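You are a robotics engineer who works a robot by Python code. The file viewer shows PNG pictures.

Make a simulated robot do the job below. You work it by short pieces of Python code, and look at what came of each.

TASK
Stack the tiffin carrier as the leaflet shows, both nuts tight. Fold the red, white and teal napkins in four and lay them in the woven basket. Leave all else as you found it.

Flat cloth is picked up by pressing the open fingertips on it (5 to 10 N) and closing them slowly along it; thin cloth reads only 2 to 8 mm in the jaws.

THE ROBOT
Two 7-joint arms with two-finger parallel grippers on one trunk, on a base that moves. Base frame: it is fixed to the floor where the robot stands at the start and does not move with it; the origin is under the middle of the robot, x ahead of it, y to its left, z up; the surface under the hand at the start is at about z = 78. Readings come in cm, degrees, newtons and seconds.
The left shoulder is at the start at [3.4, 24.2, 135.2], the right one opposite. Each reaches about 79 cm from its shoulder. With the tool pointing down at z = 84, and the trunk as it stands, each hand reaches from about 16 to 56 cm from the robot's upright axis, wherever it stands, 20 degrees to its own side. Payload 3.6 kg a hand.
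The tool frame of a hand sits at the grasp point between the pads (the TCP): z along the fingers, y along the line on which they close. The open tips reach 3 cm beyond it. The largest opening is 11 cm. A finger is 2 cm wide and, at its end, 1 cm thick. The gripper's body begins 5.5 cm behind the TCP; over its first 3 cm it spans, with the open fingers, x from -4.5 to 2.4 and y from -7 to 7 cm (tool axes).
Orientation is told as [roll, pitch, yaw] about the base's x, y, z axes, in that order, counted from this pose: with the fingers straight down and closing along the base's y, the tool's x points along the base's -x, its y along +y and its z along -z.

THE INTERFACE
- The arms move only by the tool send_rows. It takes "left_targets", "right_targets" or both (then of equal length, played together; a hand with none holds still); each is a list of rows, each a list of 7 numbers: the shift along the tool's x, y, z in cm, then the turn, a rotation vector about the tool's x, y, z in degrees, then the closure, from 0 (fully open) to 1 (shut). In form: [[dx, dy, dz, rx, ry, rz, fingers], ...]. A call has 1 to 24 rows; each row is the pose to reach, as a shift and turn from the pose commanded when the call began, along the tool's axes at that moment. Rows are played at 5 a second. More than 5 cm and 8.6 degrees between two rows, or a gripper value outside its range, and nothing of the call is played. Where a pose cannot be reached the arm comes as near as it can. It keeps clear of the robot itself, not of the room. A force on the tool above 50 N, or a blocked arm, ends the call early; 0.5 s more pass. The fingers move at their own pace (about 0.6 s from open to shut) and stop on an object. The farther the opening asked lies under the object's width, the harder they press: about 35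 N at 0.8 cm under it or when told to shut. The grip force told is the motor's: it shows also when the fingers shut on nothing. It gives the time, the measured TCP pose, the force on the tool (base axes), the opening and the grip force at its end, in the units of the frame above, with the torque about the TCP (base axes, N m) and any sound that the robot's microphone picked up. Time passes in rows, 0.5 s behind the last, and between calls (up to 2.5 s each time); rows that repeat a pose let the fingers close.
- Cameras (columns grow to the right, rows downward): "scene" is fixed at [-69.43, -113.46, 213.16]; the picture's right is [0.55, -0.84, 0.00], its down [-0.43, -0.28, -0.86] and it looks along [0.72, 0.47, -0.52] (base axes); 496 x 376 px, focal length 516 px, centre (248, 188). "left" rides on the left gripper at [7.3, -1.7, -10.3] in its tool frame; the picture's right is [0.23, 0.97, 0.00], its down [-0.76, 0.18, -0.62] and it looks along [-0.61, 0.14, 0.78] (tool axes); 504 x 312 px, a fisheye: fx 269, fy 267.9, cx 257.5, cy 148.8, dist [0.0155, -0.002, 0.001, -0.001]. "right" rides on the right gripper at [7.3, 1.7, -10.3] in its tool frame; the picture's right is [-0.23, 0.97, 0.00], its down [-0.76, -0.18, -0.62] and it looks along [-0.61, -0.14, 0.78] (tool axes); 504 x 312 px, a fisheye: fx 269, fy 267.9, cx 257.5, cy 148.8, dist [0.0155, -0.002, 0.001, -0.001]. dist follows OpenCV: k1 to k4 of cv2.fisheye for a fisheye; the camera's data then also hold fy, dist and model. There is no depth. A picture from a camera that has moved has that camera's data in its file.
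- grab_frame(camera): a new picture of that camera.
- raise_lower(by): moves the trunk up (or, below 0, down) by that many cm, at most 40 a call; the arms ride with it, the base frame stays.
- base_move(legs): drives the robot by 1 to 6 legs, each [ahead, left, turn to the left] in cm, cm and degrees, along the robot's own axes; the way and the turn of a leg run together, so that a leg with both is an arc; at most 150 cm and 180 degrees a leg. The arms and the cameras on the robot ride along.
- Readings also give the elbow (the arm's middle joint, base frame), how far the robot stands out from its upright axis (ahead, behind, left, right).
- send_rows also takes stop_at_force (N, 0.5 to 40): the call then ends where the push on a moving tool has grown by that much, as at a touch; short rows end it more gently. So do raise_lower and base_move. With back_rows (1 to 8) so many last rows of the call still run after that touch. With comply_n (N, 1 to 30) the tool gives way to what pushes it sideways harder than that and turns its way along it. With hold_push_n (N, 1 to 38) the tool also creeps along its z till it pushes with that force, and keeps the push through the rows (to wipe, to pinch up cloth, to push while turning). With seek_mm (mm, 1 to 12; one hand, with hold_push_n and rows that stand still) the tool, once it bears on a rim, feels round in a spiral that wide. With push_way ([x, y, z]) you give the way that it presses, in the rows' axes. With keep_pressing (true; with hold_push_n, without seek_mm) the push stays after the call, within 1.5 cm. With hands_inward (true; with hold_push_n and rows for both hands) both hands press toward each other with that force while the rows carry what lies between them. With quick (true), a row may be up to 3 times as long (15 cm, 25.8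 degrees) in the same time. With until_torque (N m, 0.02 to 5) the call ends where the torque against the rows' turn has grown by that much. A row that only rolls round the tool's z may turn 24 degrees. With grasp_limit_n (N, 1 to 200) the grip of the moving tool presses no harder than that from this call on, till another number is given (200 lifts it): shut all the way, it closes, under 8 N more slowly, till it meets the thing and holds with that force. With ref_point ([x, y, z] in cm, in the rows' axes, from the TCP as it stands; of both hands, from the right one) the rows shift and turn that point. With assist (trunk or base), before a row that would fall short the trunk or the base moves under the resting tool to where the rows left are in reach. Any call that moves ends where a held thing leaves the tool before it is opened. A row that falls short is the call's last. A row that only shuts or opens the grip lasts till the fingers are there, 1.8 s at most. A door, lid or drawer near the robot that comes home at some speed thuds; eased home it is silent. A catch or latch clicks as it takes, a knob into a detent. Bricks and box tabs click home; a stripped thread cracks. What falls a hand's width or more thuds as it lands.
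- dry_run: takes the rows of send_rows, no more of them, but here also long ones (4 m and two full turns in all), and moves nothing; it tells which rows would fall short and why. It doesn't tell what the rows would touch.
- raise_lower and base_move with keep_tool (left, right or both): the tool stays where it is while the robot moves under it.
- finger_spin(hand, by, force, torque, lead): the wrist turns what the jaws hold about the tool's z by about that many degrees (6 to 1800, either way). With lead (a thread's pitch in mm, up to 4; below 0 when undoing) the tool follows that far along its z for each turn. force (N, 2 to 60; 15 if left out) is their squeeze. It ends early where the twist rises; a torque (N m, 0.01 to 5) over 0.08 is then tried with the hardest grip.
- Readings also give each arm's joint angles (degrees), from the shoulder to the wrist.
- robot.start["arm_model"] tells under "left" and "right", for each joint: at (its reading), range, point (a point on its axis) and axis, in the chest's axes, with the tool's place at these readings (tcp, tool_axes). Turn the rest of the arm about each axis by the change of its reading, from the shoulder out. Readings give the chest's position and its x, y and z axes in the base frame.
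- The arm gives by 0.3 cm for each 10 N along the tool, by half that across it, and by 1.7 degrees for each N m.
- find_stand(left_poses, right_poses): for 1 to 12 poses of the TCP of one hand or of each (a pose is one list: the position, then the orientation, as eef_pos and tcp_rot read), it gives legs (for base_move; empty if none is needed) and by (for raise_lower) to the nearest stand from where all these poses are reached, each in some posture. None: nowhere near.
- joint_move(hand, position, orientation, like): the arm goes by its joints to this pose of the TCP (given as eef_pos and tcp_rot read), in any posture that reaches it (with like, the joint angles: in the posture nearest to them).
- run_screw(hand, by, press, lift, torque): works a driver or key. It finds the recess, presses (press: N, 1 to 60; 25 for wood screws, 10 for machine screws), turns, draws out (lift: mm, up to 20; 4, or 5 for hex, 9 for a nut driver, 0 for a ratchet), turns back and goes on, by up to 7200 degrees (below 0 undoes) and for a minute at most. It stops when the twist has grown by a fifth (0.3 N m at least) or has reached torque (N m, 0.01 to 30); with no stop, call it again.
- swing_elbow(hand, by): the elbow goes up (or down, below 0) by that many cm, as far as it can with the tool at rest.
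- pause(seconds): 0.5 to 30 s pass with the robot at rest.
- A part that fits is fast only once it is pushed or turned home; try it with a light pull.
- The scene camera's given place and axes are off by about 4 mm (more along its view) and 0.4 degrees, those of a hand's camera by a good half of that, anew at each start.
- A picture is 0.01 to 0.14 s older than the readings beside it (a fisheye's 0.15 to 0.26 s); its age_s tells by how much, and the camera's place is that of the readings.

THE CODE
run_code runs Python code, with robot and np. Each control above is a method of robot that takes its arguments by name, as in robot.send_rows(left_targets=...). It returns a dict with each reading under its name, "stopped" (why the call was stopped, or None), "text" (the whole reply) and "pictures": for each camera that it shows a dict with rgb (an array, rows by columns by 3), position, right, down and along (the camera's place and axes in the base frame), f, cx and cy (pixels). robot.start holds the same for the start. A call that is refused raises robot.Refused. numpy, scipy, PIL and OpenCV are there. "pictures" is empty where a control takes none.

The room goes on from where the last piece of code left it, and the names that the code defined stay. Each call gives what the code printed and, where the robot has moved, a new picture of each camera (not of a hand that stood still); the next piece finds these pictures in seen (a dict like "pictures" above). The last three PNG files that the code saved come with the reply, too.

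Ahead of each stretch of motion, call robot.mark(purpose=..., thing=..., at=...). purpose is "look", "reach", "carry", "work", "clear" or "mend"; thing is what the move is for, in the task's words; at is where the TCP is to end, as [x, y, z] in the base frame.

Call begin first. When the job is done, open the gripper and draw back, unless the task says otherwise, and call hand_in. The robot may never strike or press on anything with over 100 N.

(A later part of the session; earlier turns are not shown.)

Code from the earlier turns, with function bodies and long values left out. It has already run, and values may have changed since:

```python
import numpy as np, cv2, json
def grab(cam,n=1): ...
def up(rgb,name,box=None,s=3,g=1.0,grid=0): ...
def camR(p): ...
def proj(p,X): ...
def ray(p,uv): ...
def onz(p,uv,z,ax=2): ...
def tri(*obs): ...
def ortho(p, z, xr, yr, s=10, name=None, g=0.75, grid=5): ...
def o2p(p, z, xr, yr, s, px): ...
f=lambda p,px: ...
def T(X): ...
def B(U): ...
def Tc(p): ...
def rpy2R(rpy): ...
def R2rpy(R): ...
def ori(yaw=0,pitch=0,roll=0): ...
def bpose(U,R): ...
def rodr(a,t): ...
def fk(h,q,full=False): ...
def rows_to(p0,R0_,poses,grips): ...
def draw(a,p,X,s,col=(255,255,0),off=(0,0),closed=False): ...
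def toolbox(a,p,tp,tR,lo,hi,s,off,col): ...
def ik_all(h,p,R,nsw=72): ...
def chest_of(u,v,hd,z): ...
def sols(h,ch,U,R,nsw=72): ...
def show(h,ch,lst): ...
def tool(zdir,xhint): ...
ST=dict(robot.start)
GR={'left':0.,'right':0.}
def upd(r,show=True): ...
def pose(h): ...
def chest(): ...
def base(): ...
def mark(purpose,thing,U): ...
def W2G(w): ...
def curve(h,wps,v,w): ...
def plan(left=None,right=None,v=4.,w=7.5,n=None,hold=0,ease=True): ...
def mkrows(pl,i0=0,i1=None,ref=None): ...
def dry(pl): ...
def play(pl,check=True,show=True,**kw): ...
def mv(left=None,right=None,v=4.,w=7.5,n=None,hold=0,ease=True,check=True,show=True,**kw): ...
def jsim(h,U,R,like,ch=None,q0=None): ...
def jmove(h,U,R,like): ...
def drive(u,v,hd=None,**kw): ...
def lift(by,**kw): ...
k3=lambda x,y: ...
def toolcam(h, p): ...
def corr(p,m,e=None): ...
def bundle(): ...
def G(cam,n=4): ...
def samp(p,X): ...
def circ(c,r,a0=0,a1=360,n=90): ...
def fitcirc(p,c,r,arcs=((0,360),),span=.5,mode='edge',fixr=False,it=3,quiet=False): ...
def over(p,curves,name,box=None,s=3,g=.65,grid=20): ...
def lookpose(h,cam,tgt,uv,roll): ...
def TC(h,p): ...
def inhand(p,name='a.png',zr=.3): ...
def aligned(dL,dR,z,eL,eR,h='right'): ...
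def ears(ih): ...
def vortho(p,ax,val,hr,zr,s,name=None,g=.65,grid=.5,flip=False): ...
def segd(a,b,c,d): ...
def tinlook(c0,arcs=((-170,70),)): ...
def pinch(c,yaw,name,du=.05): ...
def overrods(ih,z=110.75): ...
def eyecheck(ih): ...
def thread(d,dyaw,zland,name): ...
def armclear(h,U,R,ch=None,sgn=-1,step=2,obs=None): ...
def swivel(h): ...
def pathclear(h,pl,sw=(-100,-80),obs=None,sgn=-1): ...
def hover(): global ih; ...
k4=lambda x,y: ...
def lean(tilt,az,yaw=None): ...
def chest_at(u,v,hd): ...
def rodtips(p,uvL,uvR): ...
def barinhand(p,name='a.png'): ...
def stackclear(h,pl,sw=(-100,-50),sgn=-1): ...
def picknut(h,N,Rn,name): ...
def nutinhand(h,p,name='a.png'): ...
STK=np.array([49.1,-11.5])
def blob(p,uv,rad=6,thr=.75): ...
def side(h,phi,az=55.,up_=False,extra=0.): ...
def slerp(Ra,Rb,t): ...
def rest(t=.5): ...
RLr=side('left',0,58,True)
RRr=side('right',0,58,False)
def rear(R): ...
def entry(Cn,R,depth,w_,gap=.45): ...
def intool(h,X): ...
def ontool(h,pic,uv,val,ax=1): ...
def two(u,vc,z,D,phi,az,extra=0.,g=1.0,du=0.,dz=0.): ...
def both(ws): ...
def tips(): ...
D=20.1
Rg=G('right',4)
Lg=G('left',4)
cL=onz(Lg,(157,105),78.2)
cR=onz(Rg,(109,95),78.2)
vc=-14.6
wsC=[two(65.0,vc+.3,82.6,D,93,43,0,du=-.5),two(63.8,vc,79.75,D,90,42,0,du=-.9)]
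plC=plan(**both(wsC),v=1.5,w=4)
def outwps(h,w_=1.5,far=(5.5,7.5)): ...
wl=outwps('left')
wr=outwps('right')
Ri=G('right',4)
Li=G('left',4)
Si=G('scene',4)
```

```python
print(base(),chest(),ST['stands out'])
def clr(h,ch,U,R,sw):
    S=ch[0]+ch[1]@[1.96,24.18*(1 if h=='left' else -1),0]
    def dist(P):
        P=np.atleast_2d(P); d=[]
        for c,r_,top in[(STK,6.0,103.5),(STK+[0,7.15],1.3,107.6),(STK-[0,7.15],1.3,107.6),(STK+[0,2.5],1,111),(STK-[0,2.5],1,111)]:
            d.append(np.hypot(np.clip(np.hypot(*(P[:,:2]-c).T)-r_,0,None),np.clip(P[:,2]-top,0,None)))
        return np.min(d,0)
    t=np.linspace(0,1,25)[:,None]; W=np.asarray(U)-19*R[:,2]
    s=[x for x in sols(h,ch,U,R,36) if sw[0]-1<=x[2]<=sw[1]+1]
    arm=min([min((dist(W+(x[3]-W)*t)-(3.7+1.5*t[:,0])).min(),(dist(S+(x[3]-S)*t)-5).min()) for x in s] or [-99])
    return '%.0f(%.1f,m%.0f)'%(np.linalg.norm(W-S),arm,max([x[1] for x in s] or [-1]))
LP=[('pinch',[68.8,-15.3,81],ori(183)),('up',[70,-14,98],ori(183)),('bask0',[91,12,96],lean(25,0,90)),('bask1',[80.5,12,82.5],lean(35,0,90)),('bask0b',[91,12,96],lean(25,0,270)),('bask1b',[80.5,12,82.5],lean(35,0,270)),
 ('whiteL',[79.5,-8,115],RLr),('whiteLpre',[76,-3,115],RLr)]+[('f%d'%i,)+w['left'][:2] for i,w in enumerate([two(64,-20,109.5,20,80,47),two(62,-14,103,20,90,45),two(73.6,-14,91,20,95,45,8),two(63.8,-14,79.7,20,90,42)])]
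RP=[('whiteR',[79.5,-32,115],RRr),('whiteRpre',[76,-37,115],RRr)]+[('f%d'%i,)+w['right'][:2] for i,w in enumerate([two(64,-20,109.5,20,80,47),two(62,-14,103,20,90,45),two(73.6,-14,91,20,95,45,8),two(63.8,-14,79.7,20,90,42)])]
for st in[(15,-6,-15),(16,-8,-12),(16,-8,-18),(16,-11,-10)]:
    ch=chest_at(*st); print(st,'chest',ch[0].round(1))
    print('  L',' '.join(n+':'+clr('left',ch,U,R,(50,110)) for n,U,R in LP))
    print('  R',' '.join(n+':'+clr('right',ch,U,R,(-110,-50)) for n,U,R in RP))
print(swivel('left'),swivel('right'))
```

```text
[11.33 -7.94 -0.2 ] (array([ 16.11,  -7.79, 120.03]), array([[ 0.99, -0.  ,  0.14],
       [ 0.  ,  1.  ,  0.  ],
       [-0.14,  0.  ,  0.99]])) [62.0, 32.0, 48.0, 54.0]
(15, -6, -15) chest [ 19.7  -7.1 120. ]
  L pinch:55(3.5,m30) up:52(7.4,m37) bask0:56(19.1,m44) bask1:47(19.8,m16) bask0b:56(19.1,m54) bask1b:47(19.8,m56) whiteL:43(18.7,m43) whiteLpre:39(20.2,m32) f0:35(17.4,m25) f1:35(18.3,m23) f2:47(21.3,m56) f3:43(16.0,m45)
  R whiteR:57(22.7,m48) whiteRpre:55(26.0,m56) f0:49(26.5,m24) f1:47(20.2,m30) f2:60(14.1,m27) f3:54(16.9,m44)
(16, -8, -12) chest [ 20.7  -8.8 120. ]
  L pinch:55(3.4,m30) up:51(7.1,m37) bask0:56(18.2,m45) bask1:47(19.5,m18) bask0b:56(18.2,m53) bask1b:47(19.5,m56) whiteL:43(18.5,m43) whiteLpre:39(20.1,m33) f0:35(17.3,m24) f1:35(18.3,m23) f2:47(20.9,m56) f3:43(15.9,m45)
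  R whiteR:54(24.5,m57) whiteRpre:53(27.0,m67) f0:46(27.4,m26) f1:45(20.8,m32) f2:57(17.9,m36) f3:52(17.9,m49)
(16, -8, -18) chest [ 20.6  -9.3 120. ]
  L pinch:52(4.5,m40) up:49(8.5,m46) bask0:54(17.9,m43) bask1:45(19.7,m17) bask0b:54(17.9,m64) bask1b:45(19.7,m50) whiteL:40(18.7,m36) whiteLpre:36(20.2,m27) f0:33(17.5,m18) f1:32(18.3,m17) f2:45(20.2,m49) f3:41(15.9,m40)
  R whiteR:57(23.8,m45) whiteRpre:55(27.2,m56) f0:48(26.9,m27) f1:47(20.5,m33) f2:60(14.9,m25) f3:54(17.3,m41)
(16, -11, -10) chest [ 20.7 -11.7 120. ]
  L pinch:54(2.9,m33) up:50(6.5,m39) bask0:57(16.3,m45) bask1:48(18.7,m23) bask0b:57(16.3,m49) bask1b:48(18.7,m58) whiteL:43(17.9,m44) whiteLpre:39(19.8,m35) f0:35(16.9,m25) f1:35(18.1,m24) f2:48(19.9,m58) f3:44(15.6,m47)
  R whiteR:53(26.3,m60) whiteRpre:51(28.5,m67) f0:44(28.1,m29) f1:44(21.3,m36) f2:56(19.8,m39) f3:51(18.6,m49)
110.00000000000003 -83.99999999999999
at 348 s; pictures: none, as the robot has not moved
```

```python
PIN=np.array([68.8,-15.3]); Rp=ori(183)
mark('reach','red napkin',[PIN[0],PIN[1],81.3])
drive(15.8,-7.5,-13)
wl=[([68.8,-13.5,89.0],slerp(pose('left')[1],Rp,.6),W2G(3.5)),([PIN[0],PIN[1],86.5],Rp,W2G(4.6))]
wr=[([66,-44,102],side('right',45,52),W2G(3)),([71.5,-42,114.5],RRr,W2G(3.6))]
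pl=plan(left=wl,right=wr,v=3.5,w=7); print(len(pl['left']),dry(pl))
stackclear('left',pl,(80,115),0)
```

```text
t=349.8 stopped=None
 l p[68.87 -8.38 89.46] rpy[ 41.9  -0.2 167.1] F[ 1.6 -0.1  0.1] M[ 0.02  0.17 -0.14] w1.48 g0 q[  94   37 -115   85  -56   44    7] e[ 57  25 117]
 r p[ 61.93 -42.78  89.49] rpy[ 41.9   0.5 -12.7] F[ 0.1 -0.1  0.2] M[0.01 0.02 0.  ] w1.48 g0 q[ 69  51 -75  77 138 -77  33] e[ 31 -59 110]
 base [ 15.7  -7.3 -12.9] chest [ 20.44  -8.36 120.06]
15 every row is in reach
  arm/wrist/body: 16.9/15.3/11.2 15.9/14.3/10.7 15.0/13.4/10.3 14.1/12.5/10.0 13.2/11.8/9.7 12.5/11.1/9.6 11.8/10.5/9.5 11.1/10.0/9.4 10.5/9.7/9.4 9.8/9.3/9.4 9.1/9.1/9.3 8.4/8.9/9.3 7.7/8.7/9.3 6.9/8.7/9.3 6.6/8.7/9.3
at 350 s; pictures: scene, right, left
```

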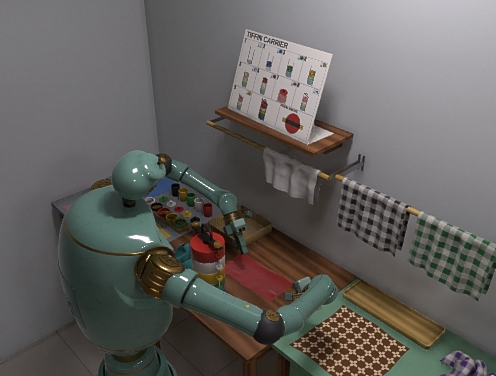

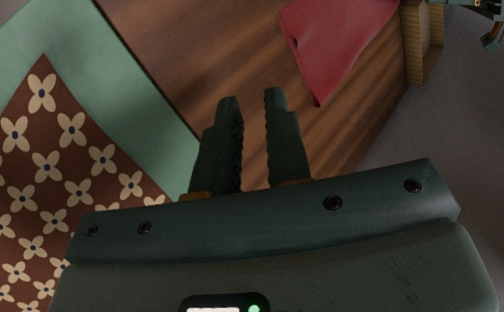

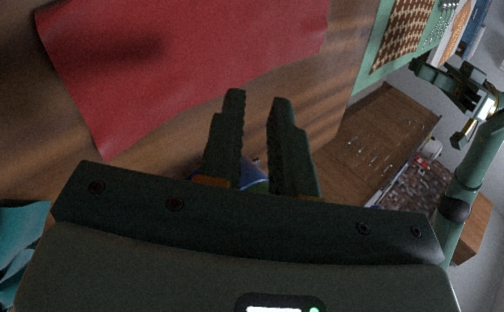

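```python
Sj=G('scene',4);Rj=G('right',3);Lj=G('left',3)
r=play(pl); rest()
Rk=G('right',4);Lk=G('left',4);Sk=G('scene',4)
ortho(Lk,78.5,(56,82),(-34,4),26,'l.png',.55,2);up(Rk['rgb'],'r.png',None,2,.6,20);ortho(Si,82.5,(70,100),(-4,28),30,'s.png',.6,2)
```

```text
t=353.2 stopped=None
 l p[ 68.79 -15.28  86.48] rpy[   0.     0.2 -177. ] F[0.1 0.  0.1] M[-0.01  0.02  0.  ] w4.58 g0 q[ 103    2 -130   69  -85   65   56] e[ 58   7 121]
 r p[ 71.61 -42.   114.5 ] rpy[ 58.2 -90.    0. ] F[0.2 0.5 0.1] M[ 0.03 -0.04  0.04] w3.58 g0 q[ 60  38 -28  73 148 -74 -46] e[ 34 -55 106]
 {"left joints allow a turn about the tool's z of": [220.0, -120.0], "right joints allow a turn about the tool's z of": [230.0, -150.0]}
at 354 s; pictures: scene, right, left, l.png, r.png, s.png
```

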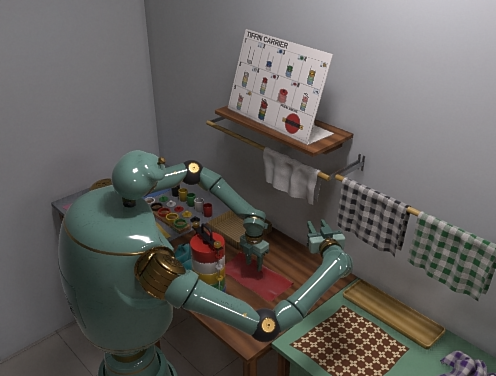

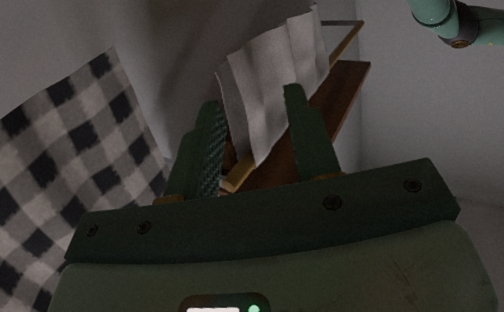

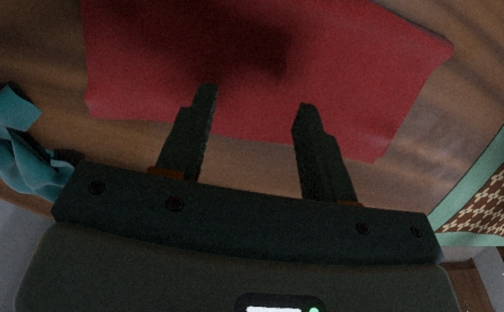

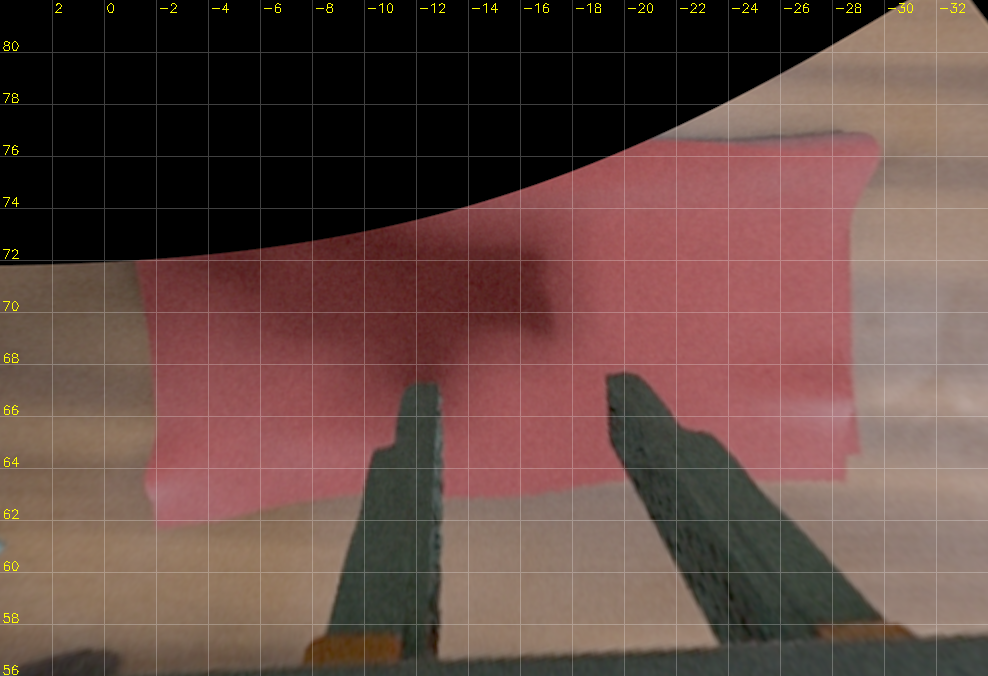

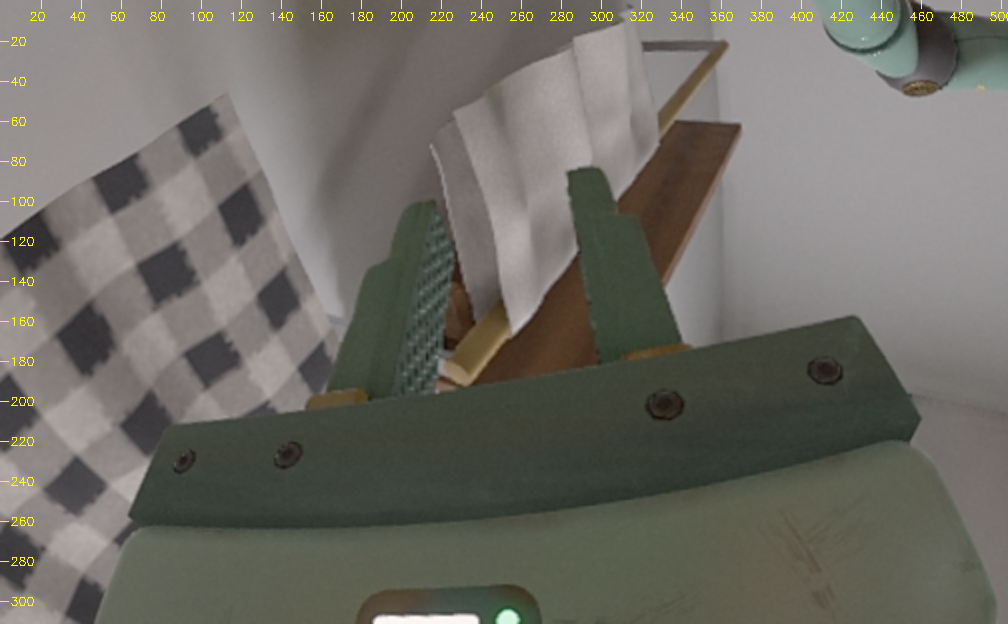

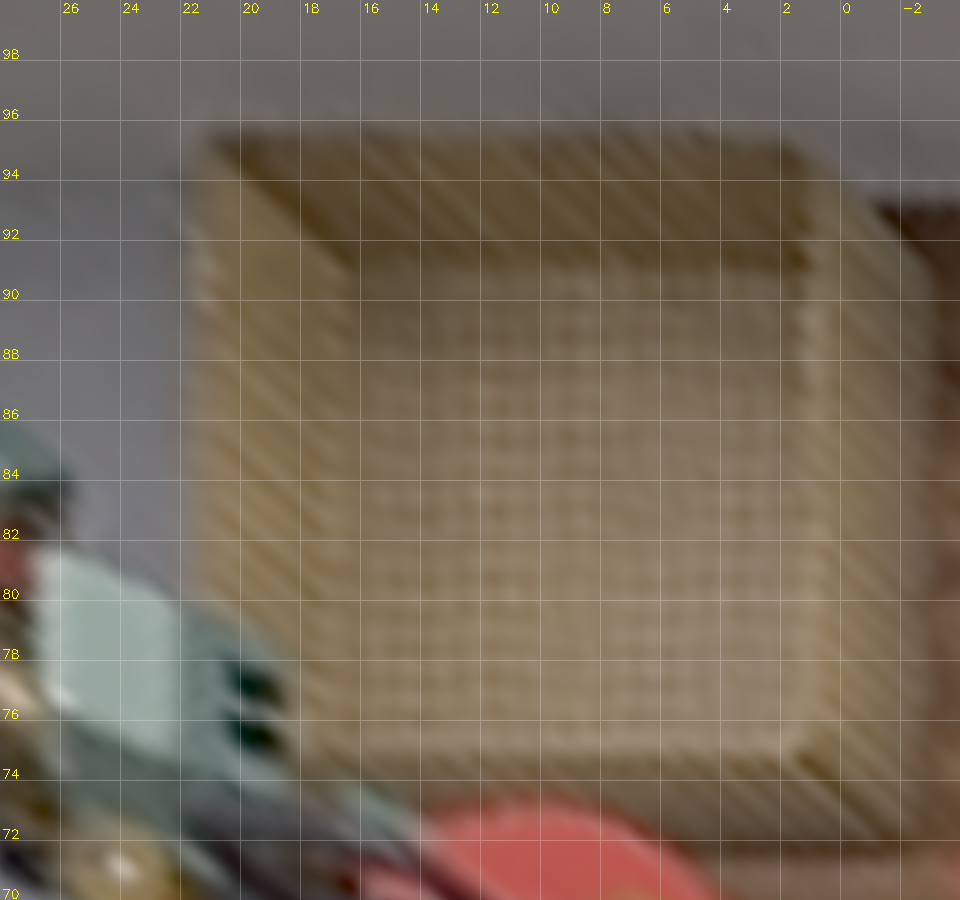

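```python
PIN=np.array([69.5,-15.25])
def pinch(h,U,R,w0,thing,F=7,n=10,ztouch=81.3):
    mark('reach',thing,[U[0],U[1],ztouch])
    p,_=pose(h)
    if p[2]>ztouch+1.3: mv(**{h:[([U[0],U[1],ztouch+.9],R,W2G(w0))]},v=2.0,check=False,show=False)
    r=mv(**{h:[([U[0],U[1],ztouch-1.0],R,W2G(w0))]},n=6,ease=False,check=False,stop_at_force=3)
    if not r['stopped']: print('NO TOUCH'); return r
    mark('work',thing,pose(h)[0])
    g0=W2G(w0); rows=[[0,0,0,0,0,0,g0]]*3+[[0,0,0,0,0,0,g0+(1-g0)*(i+1)/n] for i in range(n)]+[[0,0,0,0,0,0,1.0]]*2
    r=upd(robot.send_rows(**{h+'_targets':rows},hold_push_n=F)); GR[h]=1.0
    return r
r=pinch('left',PIN,Rp,4.6,'red napkin')
Ll=G('left',4);Sl=G('scene',4)
up(Ll['rgb'],'l.png',None,2,.5,0);up(Sl['rgb'],'s.png',(190,195,330,335),7,.6,10)
```

```text
t=357.0 stopped=stopped in row 5 (left hand): the force on the tool changed by as much as was asked; the commanded pose now lies on the row's line, as far along as the tool got
 l p[ 69.53 -15.27  81.25] rpy[   0.2   -0.3 -177.1] F[0.3 0.2 0.9] M[-0.01 -0.   -0.02] w4.58 g0 q[  94    1 -128   59  -89   65   52] e[ 57   6 116]
 r p[ 71.51 -42.01 114.47] rpy[ 58. -90.   0.] F[0.4 0.4 0.1] M[ 0.03 -0.02  0.08] w3.58 g0 q[ 59  38 -27  73 148 -73 -46] e[ 34 -55 106]
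 {"left joints allow a turn about the tool's z of": [220.0, -120.0], 'stopped in row 5 (left hand)': "the force on the tool changed by as much as was asked; the commanded pose now lies on the row's line, as far along as the tool got"}
code102:10: UserWarning: Gimbal lock detected. Setting third angle to zero since it is not possible to uniquely determine all angles.
  r=upd(robot.send_rows(**{h+'_targets':rows},hold_push_n=F)); GR[h]=1.0
t=361.7 stopped=None
 l p[ 69.56 -15.32  81.22] rpy[  -0.2   -0.2 -176.8] F[ 0.  -0.2  5.5] M[-0.02  0.03 -0.02] w0.98 g34 q[  93    0 -128   58  -90   66   52] e[ 57   6 116]
 r p[ 71.49 -42.04 114.49] rpy[ 58. -90.   0.] F[0.3 0.2 0. ] M[ 0.04 -0.02  0.08] w3.58 g0 q[ 59  38 -27  73 148 -73 -46] e[ 34 -55 106]
 {"left joints allow a turn about the tool's z of": [220.0, -120.0]}
at 362 s; pictures: scene, right, left, l.png, s.png
```

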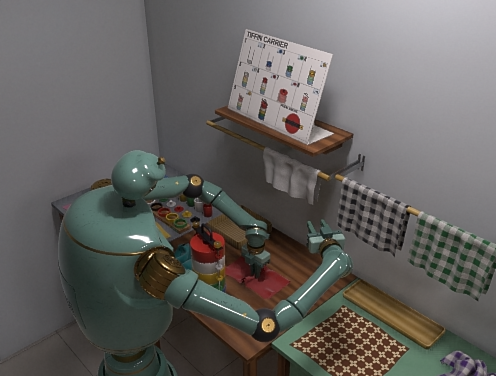

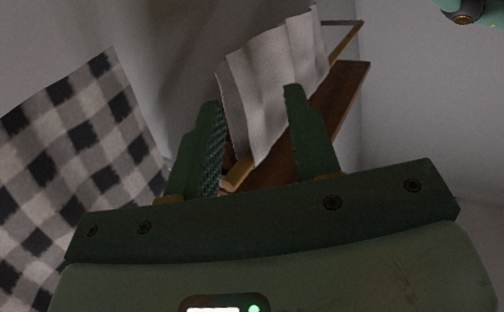

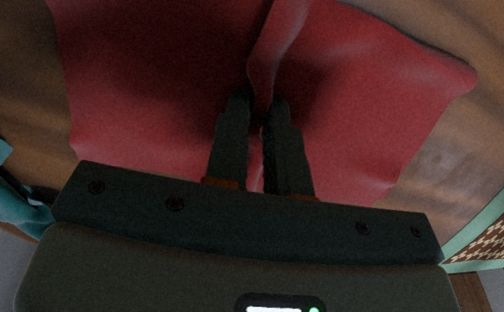

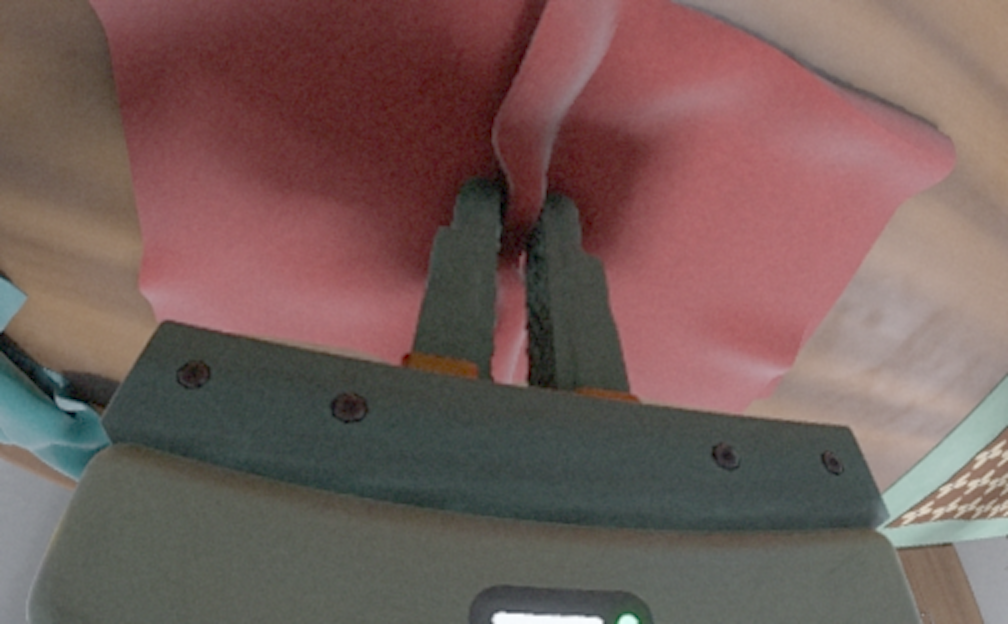

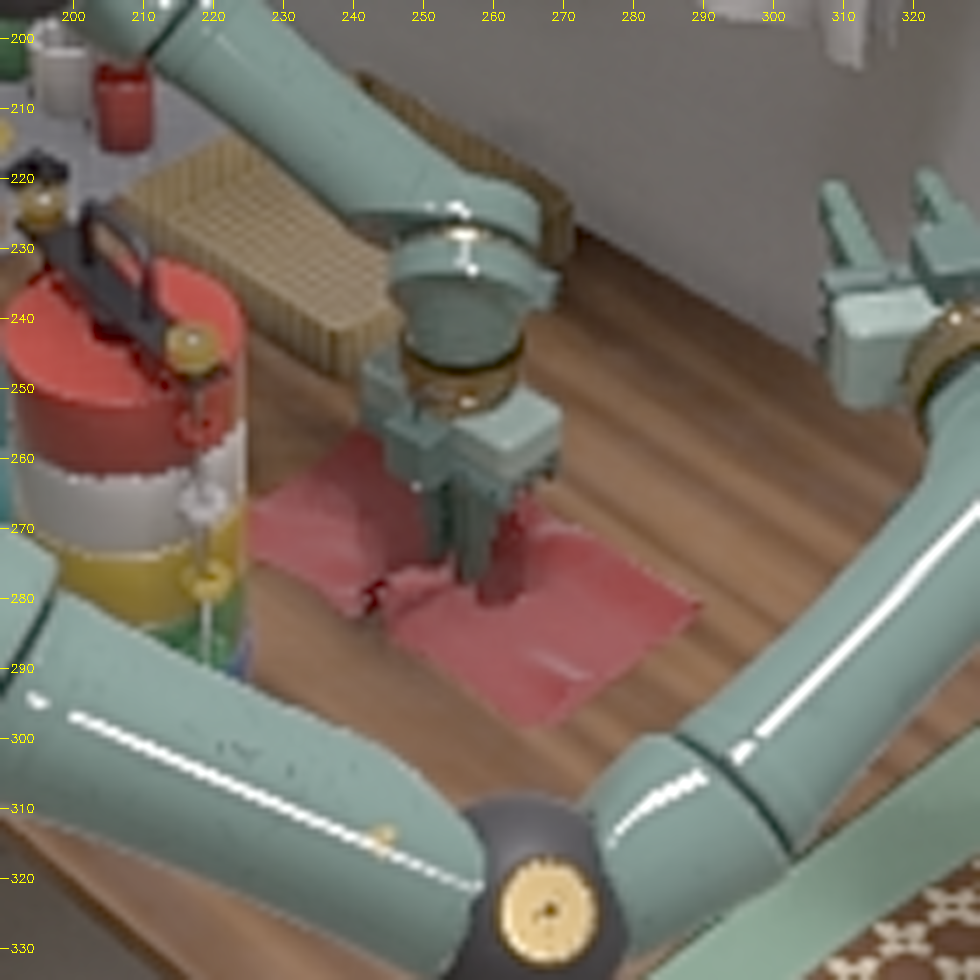

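```python
p,R=pose('left')
wl=[(p+[0,0,7],Rp),(p+[0,0,14],Rp),(p+[1.0,1.2,18.5],Rp)]
mark('work','red napkin',wl[-1][0])
r=mv(left=wl,v=1.7); rest()
Lm=G('left',3);Sm=G('scene',4);Rm=G('right',2)
up(Lm['rgb'],'l.png',None,2,.5,0);up(Sm['rgb'],'s.png',(200,180,310,290),9,.6,10)
```

```text
t=365.3 stopped=None
 l p[ 70.48 -13.97  99.36] rpy[   0.3   -0.2 -177.2] F[0.4 0.3 0. ] M[-0.06  0.07 -0.01] w0.96 g33 q[ 116    8 -123   74  -85   80   47] e[ 58  10 128]
 r p[ 71.54 -42.05 114.47] rpy[ 58. -90.   0.] F[0.2 0.3 0.3] M[ 0.01 -0.01  0.06] w3.58 g0 q[ 59  38 -27  73 148 -73 -46] e[ 34 -55 106]
 {"left joints allow a turn about the tool's z of": [220.0, -120.0]}
at 366 s; pictures: scene, right, left, l.png, s.png
```

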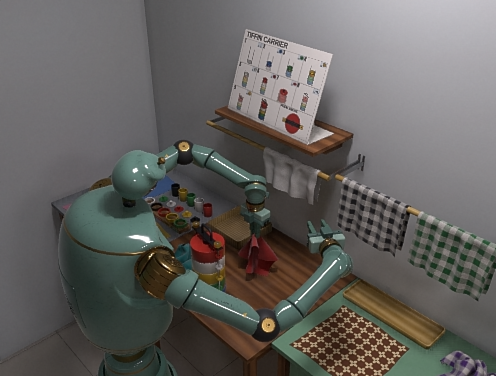

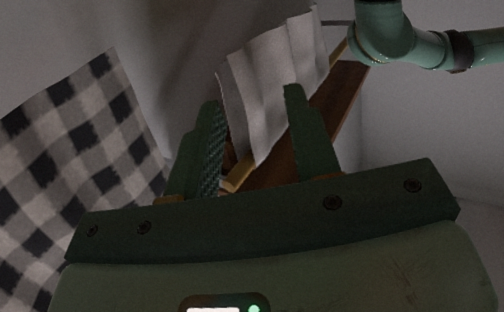

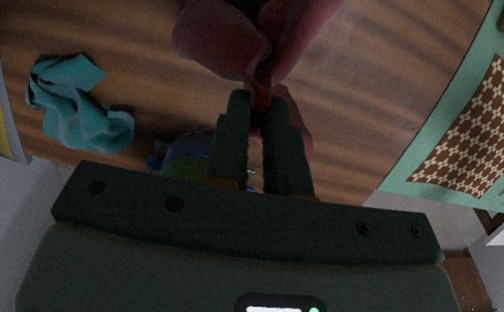

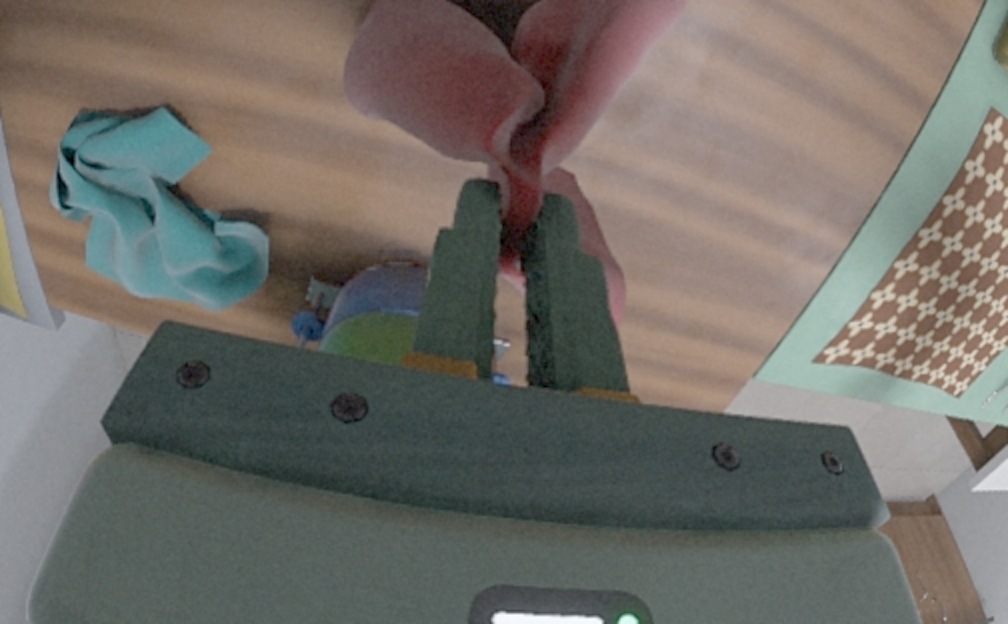

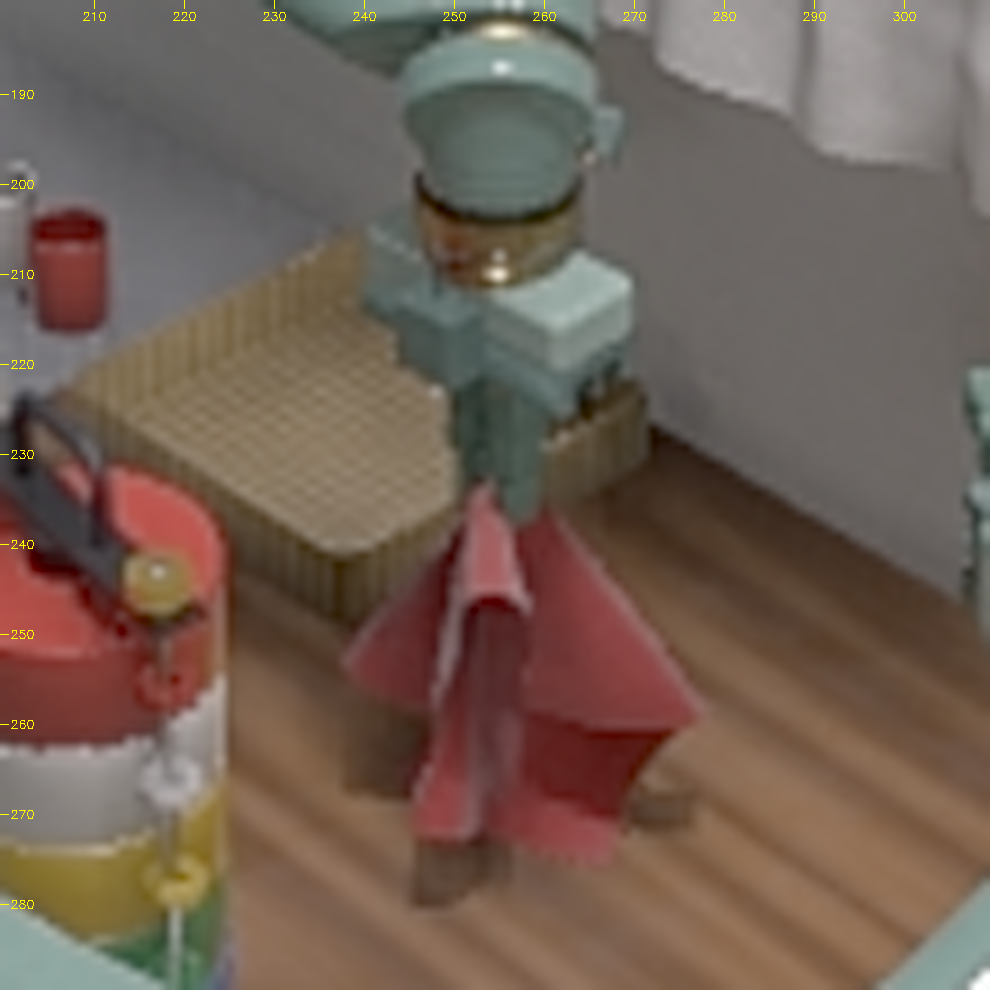

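```python
BK=np.array([85.3,11.2]); Rb0=lean(65,0,270)
wl=[([75,-4,100.5],slerp(Rp,Rb0,.45)),([82,7,99.5],slerp(Rp,Rb0,.85)),([86,BK[1],98],Rb0)]
pl=plan(left=wl,v=2.5,w=6); print(len(pl['left']),dry(pl)); stackclear('left',pl,(60,115),0)
mark('carry','red napkin',wl[-1][0])
r=play(pl); rest()
Ln=G('left',3);Sn=G('scene',4);Rn=G('right',2)
up(Ln['rgb'],'l.png',None,2,.5,0);up(Sn['rgb'],'s.png',(190,150,300,260),9,.6,10)
```

```text
19 left hand would fall short: row 15, 16, 17, 18, 19 (row 15: joint 5 at its end (1 is at the shoulder); short by 1.6 cm and 5.0 degrees; another posture of the arm reaches the last pose; with assist the robot looks for a place from which the rows are in reach)
  arm/wrist/body: 10.0/15.8/11.0 10.8/15.5/11.0 11.5/14.9/11.2 12.1/14.4/11.5 12.6/14.0/11.9 12.9/13.8/12.4 13.3/13.7/12.8 13.5/13.4/13.2 13.7/13.0/13.7 14.0/12.9/14.4 14.3/12.9/15.2 14.6/13.1/16.2 15.1/13.4/17.3 15.7/13.9/18.6 16.4/14.6/20.0 17.1/15.4/21.5 18.1/16.5/23.2 19.2/17.7/24.9 19.7/18.3/25.6
Traceback (most recent call last):
  File "code104", line 5, in <module>
    r=play(pl); rest()
  File "code11", line 58, in play
    if 'short' in t: raise RuntimeError(t)
                     ^^^^^^^^^^^^^^^^^^^^^
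RuntimeError: left hand would fall short: row 15, 16, 17, 18, 19 (row 15: joint 5 at its end (1 is at the shoulder); short by 1.6 cm and 5.0 degrees; another posture of the arm reaches the last pose; with assist the robot looks for a place from which the rows are in reach)
at 366 s; pictures: scene
```

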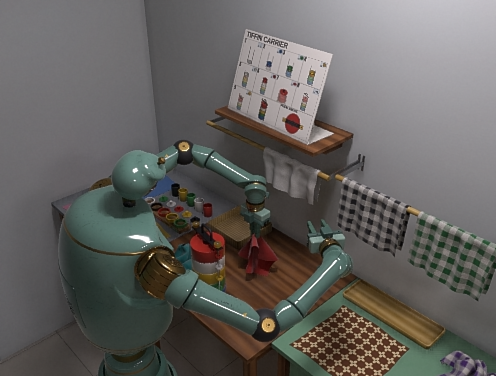

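```python
for yaw in(270,90):
    for tl in(35,45,55,65,80):
        Rb0=lean(tl,0,yaw)
        wl=[([75,-4,100.5],slerp(Rp,Rb0,.45)),([82,7,99.5],slerp(Rp,Rb0,.85)),([86,BK[1],98],Rb0)]
        print(yaw,tl,dry(plan(left=wl,v=2.5,w=6))[:150])
ch=chest()
for yaw in(270,90):
  for tl,U in[(35,[86,11.2,98]),(50,[86,11.2,98]),(65,[86,11.2,98]),(80,[86,11.2,98]),(50,[82,11.2,88]),(35,[78,11.2,83])]:
    s=sols('left',ch,U,lean(tl,0,yaw),24)
    print(yaw,tl,U,[(int(round(x[2])),np.round(x[0][4:]).astype(int).tolist()) for x in s if 30<x[2]<125 and x[0][5]>0])
print([ (j['range']) for j in robot.start['arm_model']['left']['joints']] if 'joints' in robot.start['arm_model']['left'] else robot.start['arm_model']['left'])
```

```text
270 35 every row is in reach
270 45 every row is in reach
270 55 left hand would fall short: row 18 (row 18: joint 5, 7 at its end (1 is at the shoulder); short by 1.0 cm and 3.0 degrees; another posture of the arm 
270 65 left hand would fall short: row 15, 16, 17, 18, 19 (row 15: joint 5 at its end (1 is at the shoulder); short by 1.6 cm and 5.0 degrees; another postur
270 80 left hand would fall short: row 13, 14, 15, 16, 17, 18, 19, 20 (row 13: joint 5 at its end (1 is at the shoulder); short by 2.0 cm and 7.0 degrees; an
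90 35 every row is in reach
90 45 every row is in reach
90 55 left hand would fall short: row 19 (row 19: joint 3, 5 at its end (1 is at the shoulder); short by 0.8 cm and 2.0 degrees; another posture of the arm 
90 65 left hand would fall short: row 17, 18, 19, 20 (row 17: joint 3, 5 at its end (1 is at the shoulder); short by 1.0 cm and 3.0 degrees; another posture
90 80 left hand would fall short: row 16, 17, 18, 19, 20, 21 (row 16: joint 3, 5 at its end (1 is at the shoulder); short by 1.8 cm and 6.0 degrees; another
270 35 [86, 11.2, 98] [(75, [-156, 84, 117]), (90, [-144, 74, 128]), (105, [-133, 63, 138]), (120, [-123, 51, 147]), (120, [-123, 51, 147])]
270 50 [86, 11.2, 98] [(105, [-160, 60, 159])]
270 65 [86, 11.2, 98] [(45, [163, 70, 118])]
270 80 [86, 11.2, 98] [(45, [146, 54, 137]), (60, [144, 59, 150]), (75, [143, 64, 162]), (120, [148, 75, -162])]
270 50 [82, 11.2, 88] []
270 35 [78, 11.2, 83] [(105, [-160, 59, 161])]
90 35 [86, 11.2, 98] [(75, [-156, 84, -63]), (90, [-144, 74, -52]), (105, [-133, 63, -42]), (120, [-123, 51, -33]), (120, [-123, 51, -33])]
90 50 [86, 11.2, 98] [(105, [-160, 60, -21]), (120, [-156, 52, -7]), (120, [-156, 52, -7])]
90 65 [86, 11.2, 98] [(45, [163, 70, -62])]
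90 80 [86, 11.2, 98] [(45, [146, 54, -43]), (60, [144, 59, -30]), (75, [143, 64, -18]), (90, [144, 68, -6]), (105, [145, 72, 6]), (120, [148, 75, 18])]
90 50 [82, 11.2, 88] []
90 35 [78, 11.2, 83] [(105, [-160, 59, -19]), (120, [-157, 51, -4])]
{'at': [135.36, 2.3, -99.16, 63.88, -94.01, 128.51, -163.01], 'range': [[-66.0, 170.0], [-23.0, 147.0], [-147.0, 147.0], [2.0, 144.0], [-164.0, 164.0], [-164.0, 164.0], [-172.0, 172.0]], 'point': [[1.95, 17.39, 0.02], [1.95, 24.2, 0.02], [8.52, 24.57, 6.68], [24.26, 22.57, 21.97], [29.93, 15.95, 26.13], [38.46, -1.05, 30.8], [38.68, -1.08, 25.3]], 'axis': [[0.0, -1.0, 0.0002], [-0.7118, 0.0001, 0.7024], [-0.7018, -0.0402, -0.7113], [0.6983, 0.1589, -0.698], [-0.4356, 0.868, -0.2382], [0.2305, 0.8308, 0.5065], [-0.0406, 0.0041, 0.9992]], 'slides': [False, False, False, False, False, False, False], 'tcp': [39.23, -1.13, 11.81], 'tool_axes': [[-0.9992, -0.0027, -0.0406], [-0.0025, 1.0, -0.0042], [0.0406, -0.0041, -0.9992]]}
at 366 s; pictures: scene
```

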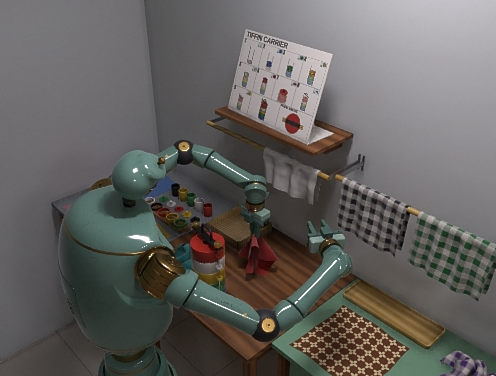

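```python
tip=pose('left')[0]+3*pose('left')[1][:,2]; print(tip)
def onsph(p,uv,c,r):
    o=np.asarray(p['position']); d=ray(p,uv); d=d/np.linalg.norm(d); t0=(c-o)@d; h=r*r-(np.linalg.norm(c-o)**2-t0**2)
    if h<0: return ('miss',(o+t0*d-c).round(1))
    return [(o+(t0+s*np.sqrt(h))*d-c).round(1) for s in(-1,1)]
for nm,uv,r_ in[('Lfold',(238,253),13.6),('Rfold',(277.5,259),13.6),('Rbot',(267,276),13.6),('Lbot',(246,273),13.6),('Rtop',(252,273),13.6),('ridge near',(254,246),6.7)]:
    print(nm,onsph(Sm,uv,tip,r_))
print(onsph(Lm,(173,40),tip,13.6),onsph(Lm,(312,150),tip,13.6),onsph(Lm,(283,85),tip,13.6))
Sm2=G('scene',8); Lm2=G('left',8)
up(Sm2['rgb'],'s.png',(225,220,290,285),16,.55,5);up(Lm2['rgb'],'l.png',(150,0,370,200),5,.45,10)
```

```text
[ 70.48 -13.98  96.37]
Lfold [array([-12.9,  -4.2,   0.8]), array([ -2.6,   7.2, -11.3])]
Rfold [array([ -1.7, -13.2,  -3. ]), array([  5.2,  -7. , -10.5])]
Rbot ('miss', array([ -4. , -10.3, -11.5]))
Lbot ('miss', array([ -9. ,  -4.2, -10.8]))
Rtop ('miss', array([ -7.4,  -5.7, -10.8]))
ridge near [array([-5.1, -4.4, -0.1]), array([ 0.7,  1.5, -6.5])]
[array([ 6.8,  2.4, 11.5]), array([ -1. ,   7.7, -11.2])] [array([ 6.4,  1.4, 11.9]), array([-7.5, -8.2, -7.9])] [array([ 6.7,  1.7, 11.7]), array([ -3.5,  -4. , -12.5])]
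at 366 s; pictures: s.png, l.png
```

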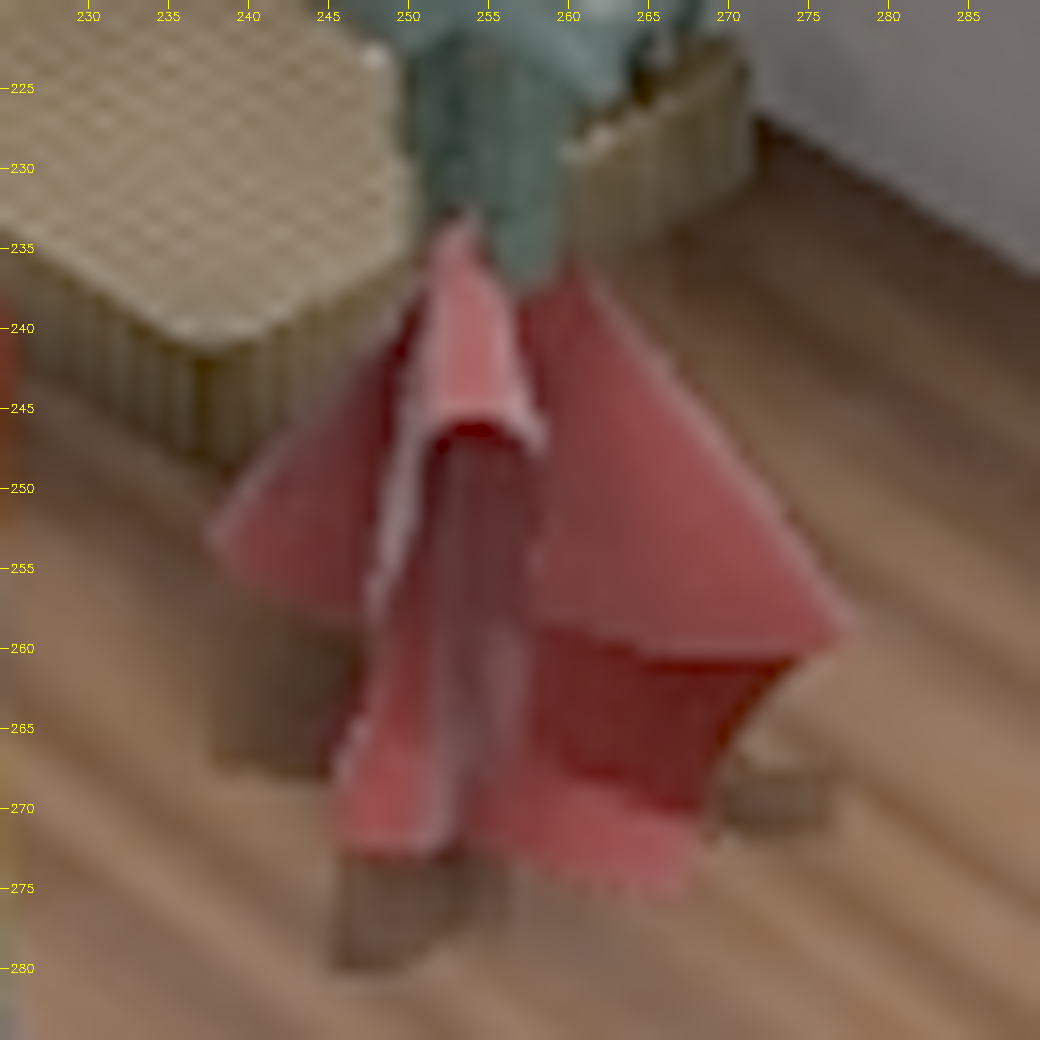

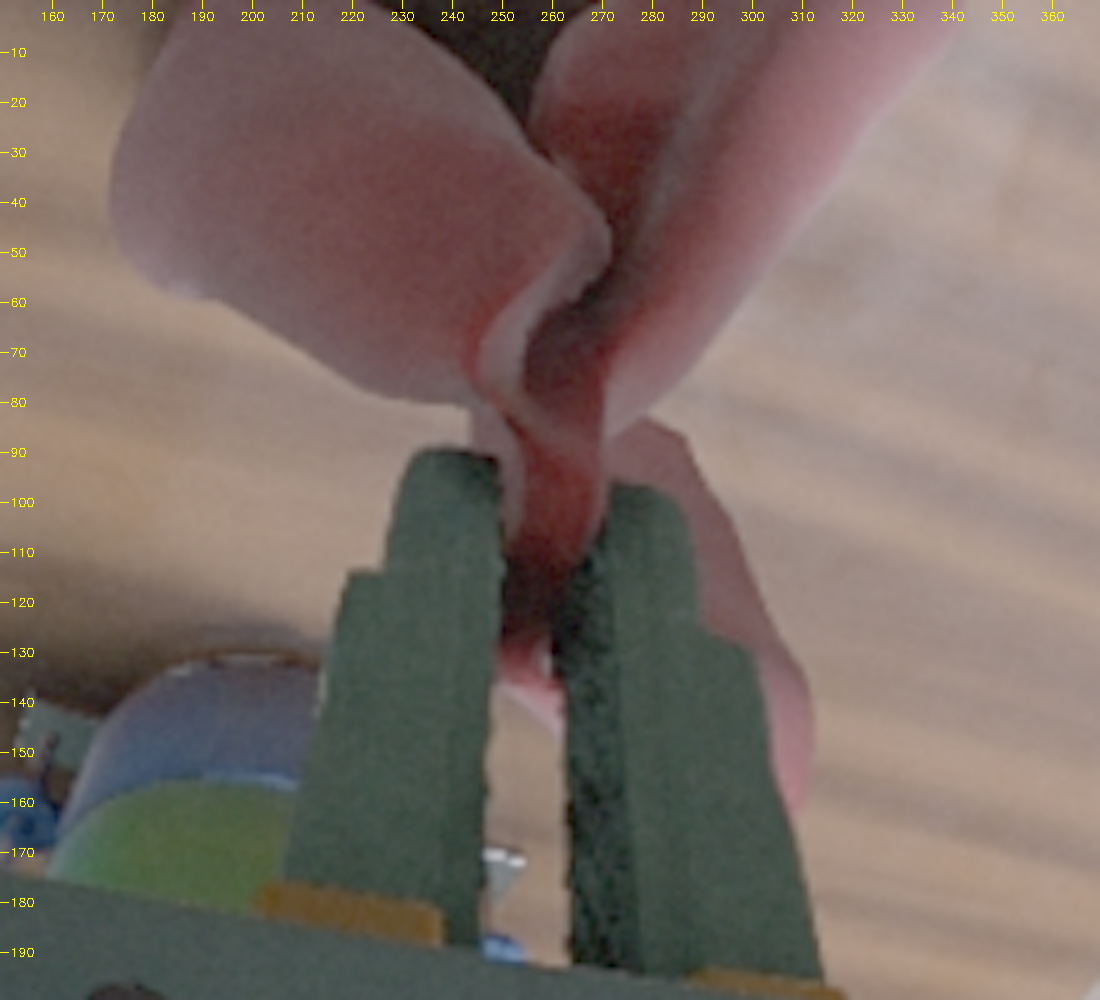

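```python
ortho(Ll,78.5,(56,82),(-34,4),26,'l.png',.5,2); up(Sl['rgb'],'s.png',(220,250,295,305),14,.6,5)
ortho(Sm2,78.3,(56,100),(-34,14),20,'r.png',.55,2)
```

```text
at 366 s; pictures: l.png, s.png, r.png
```

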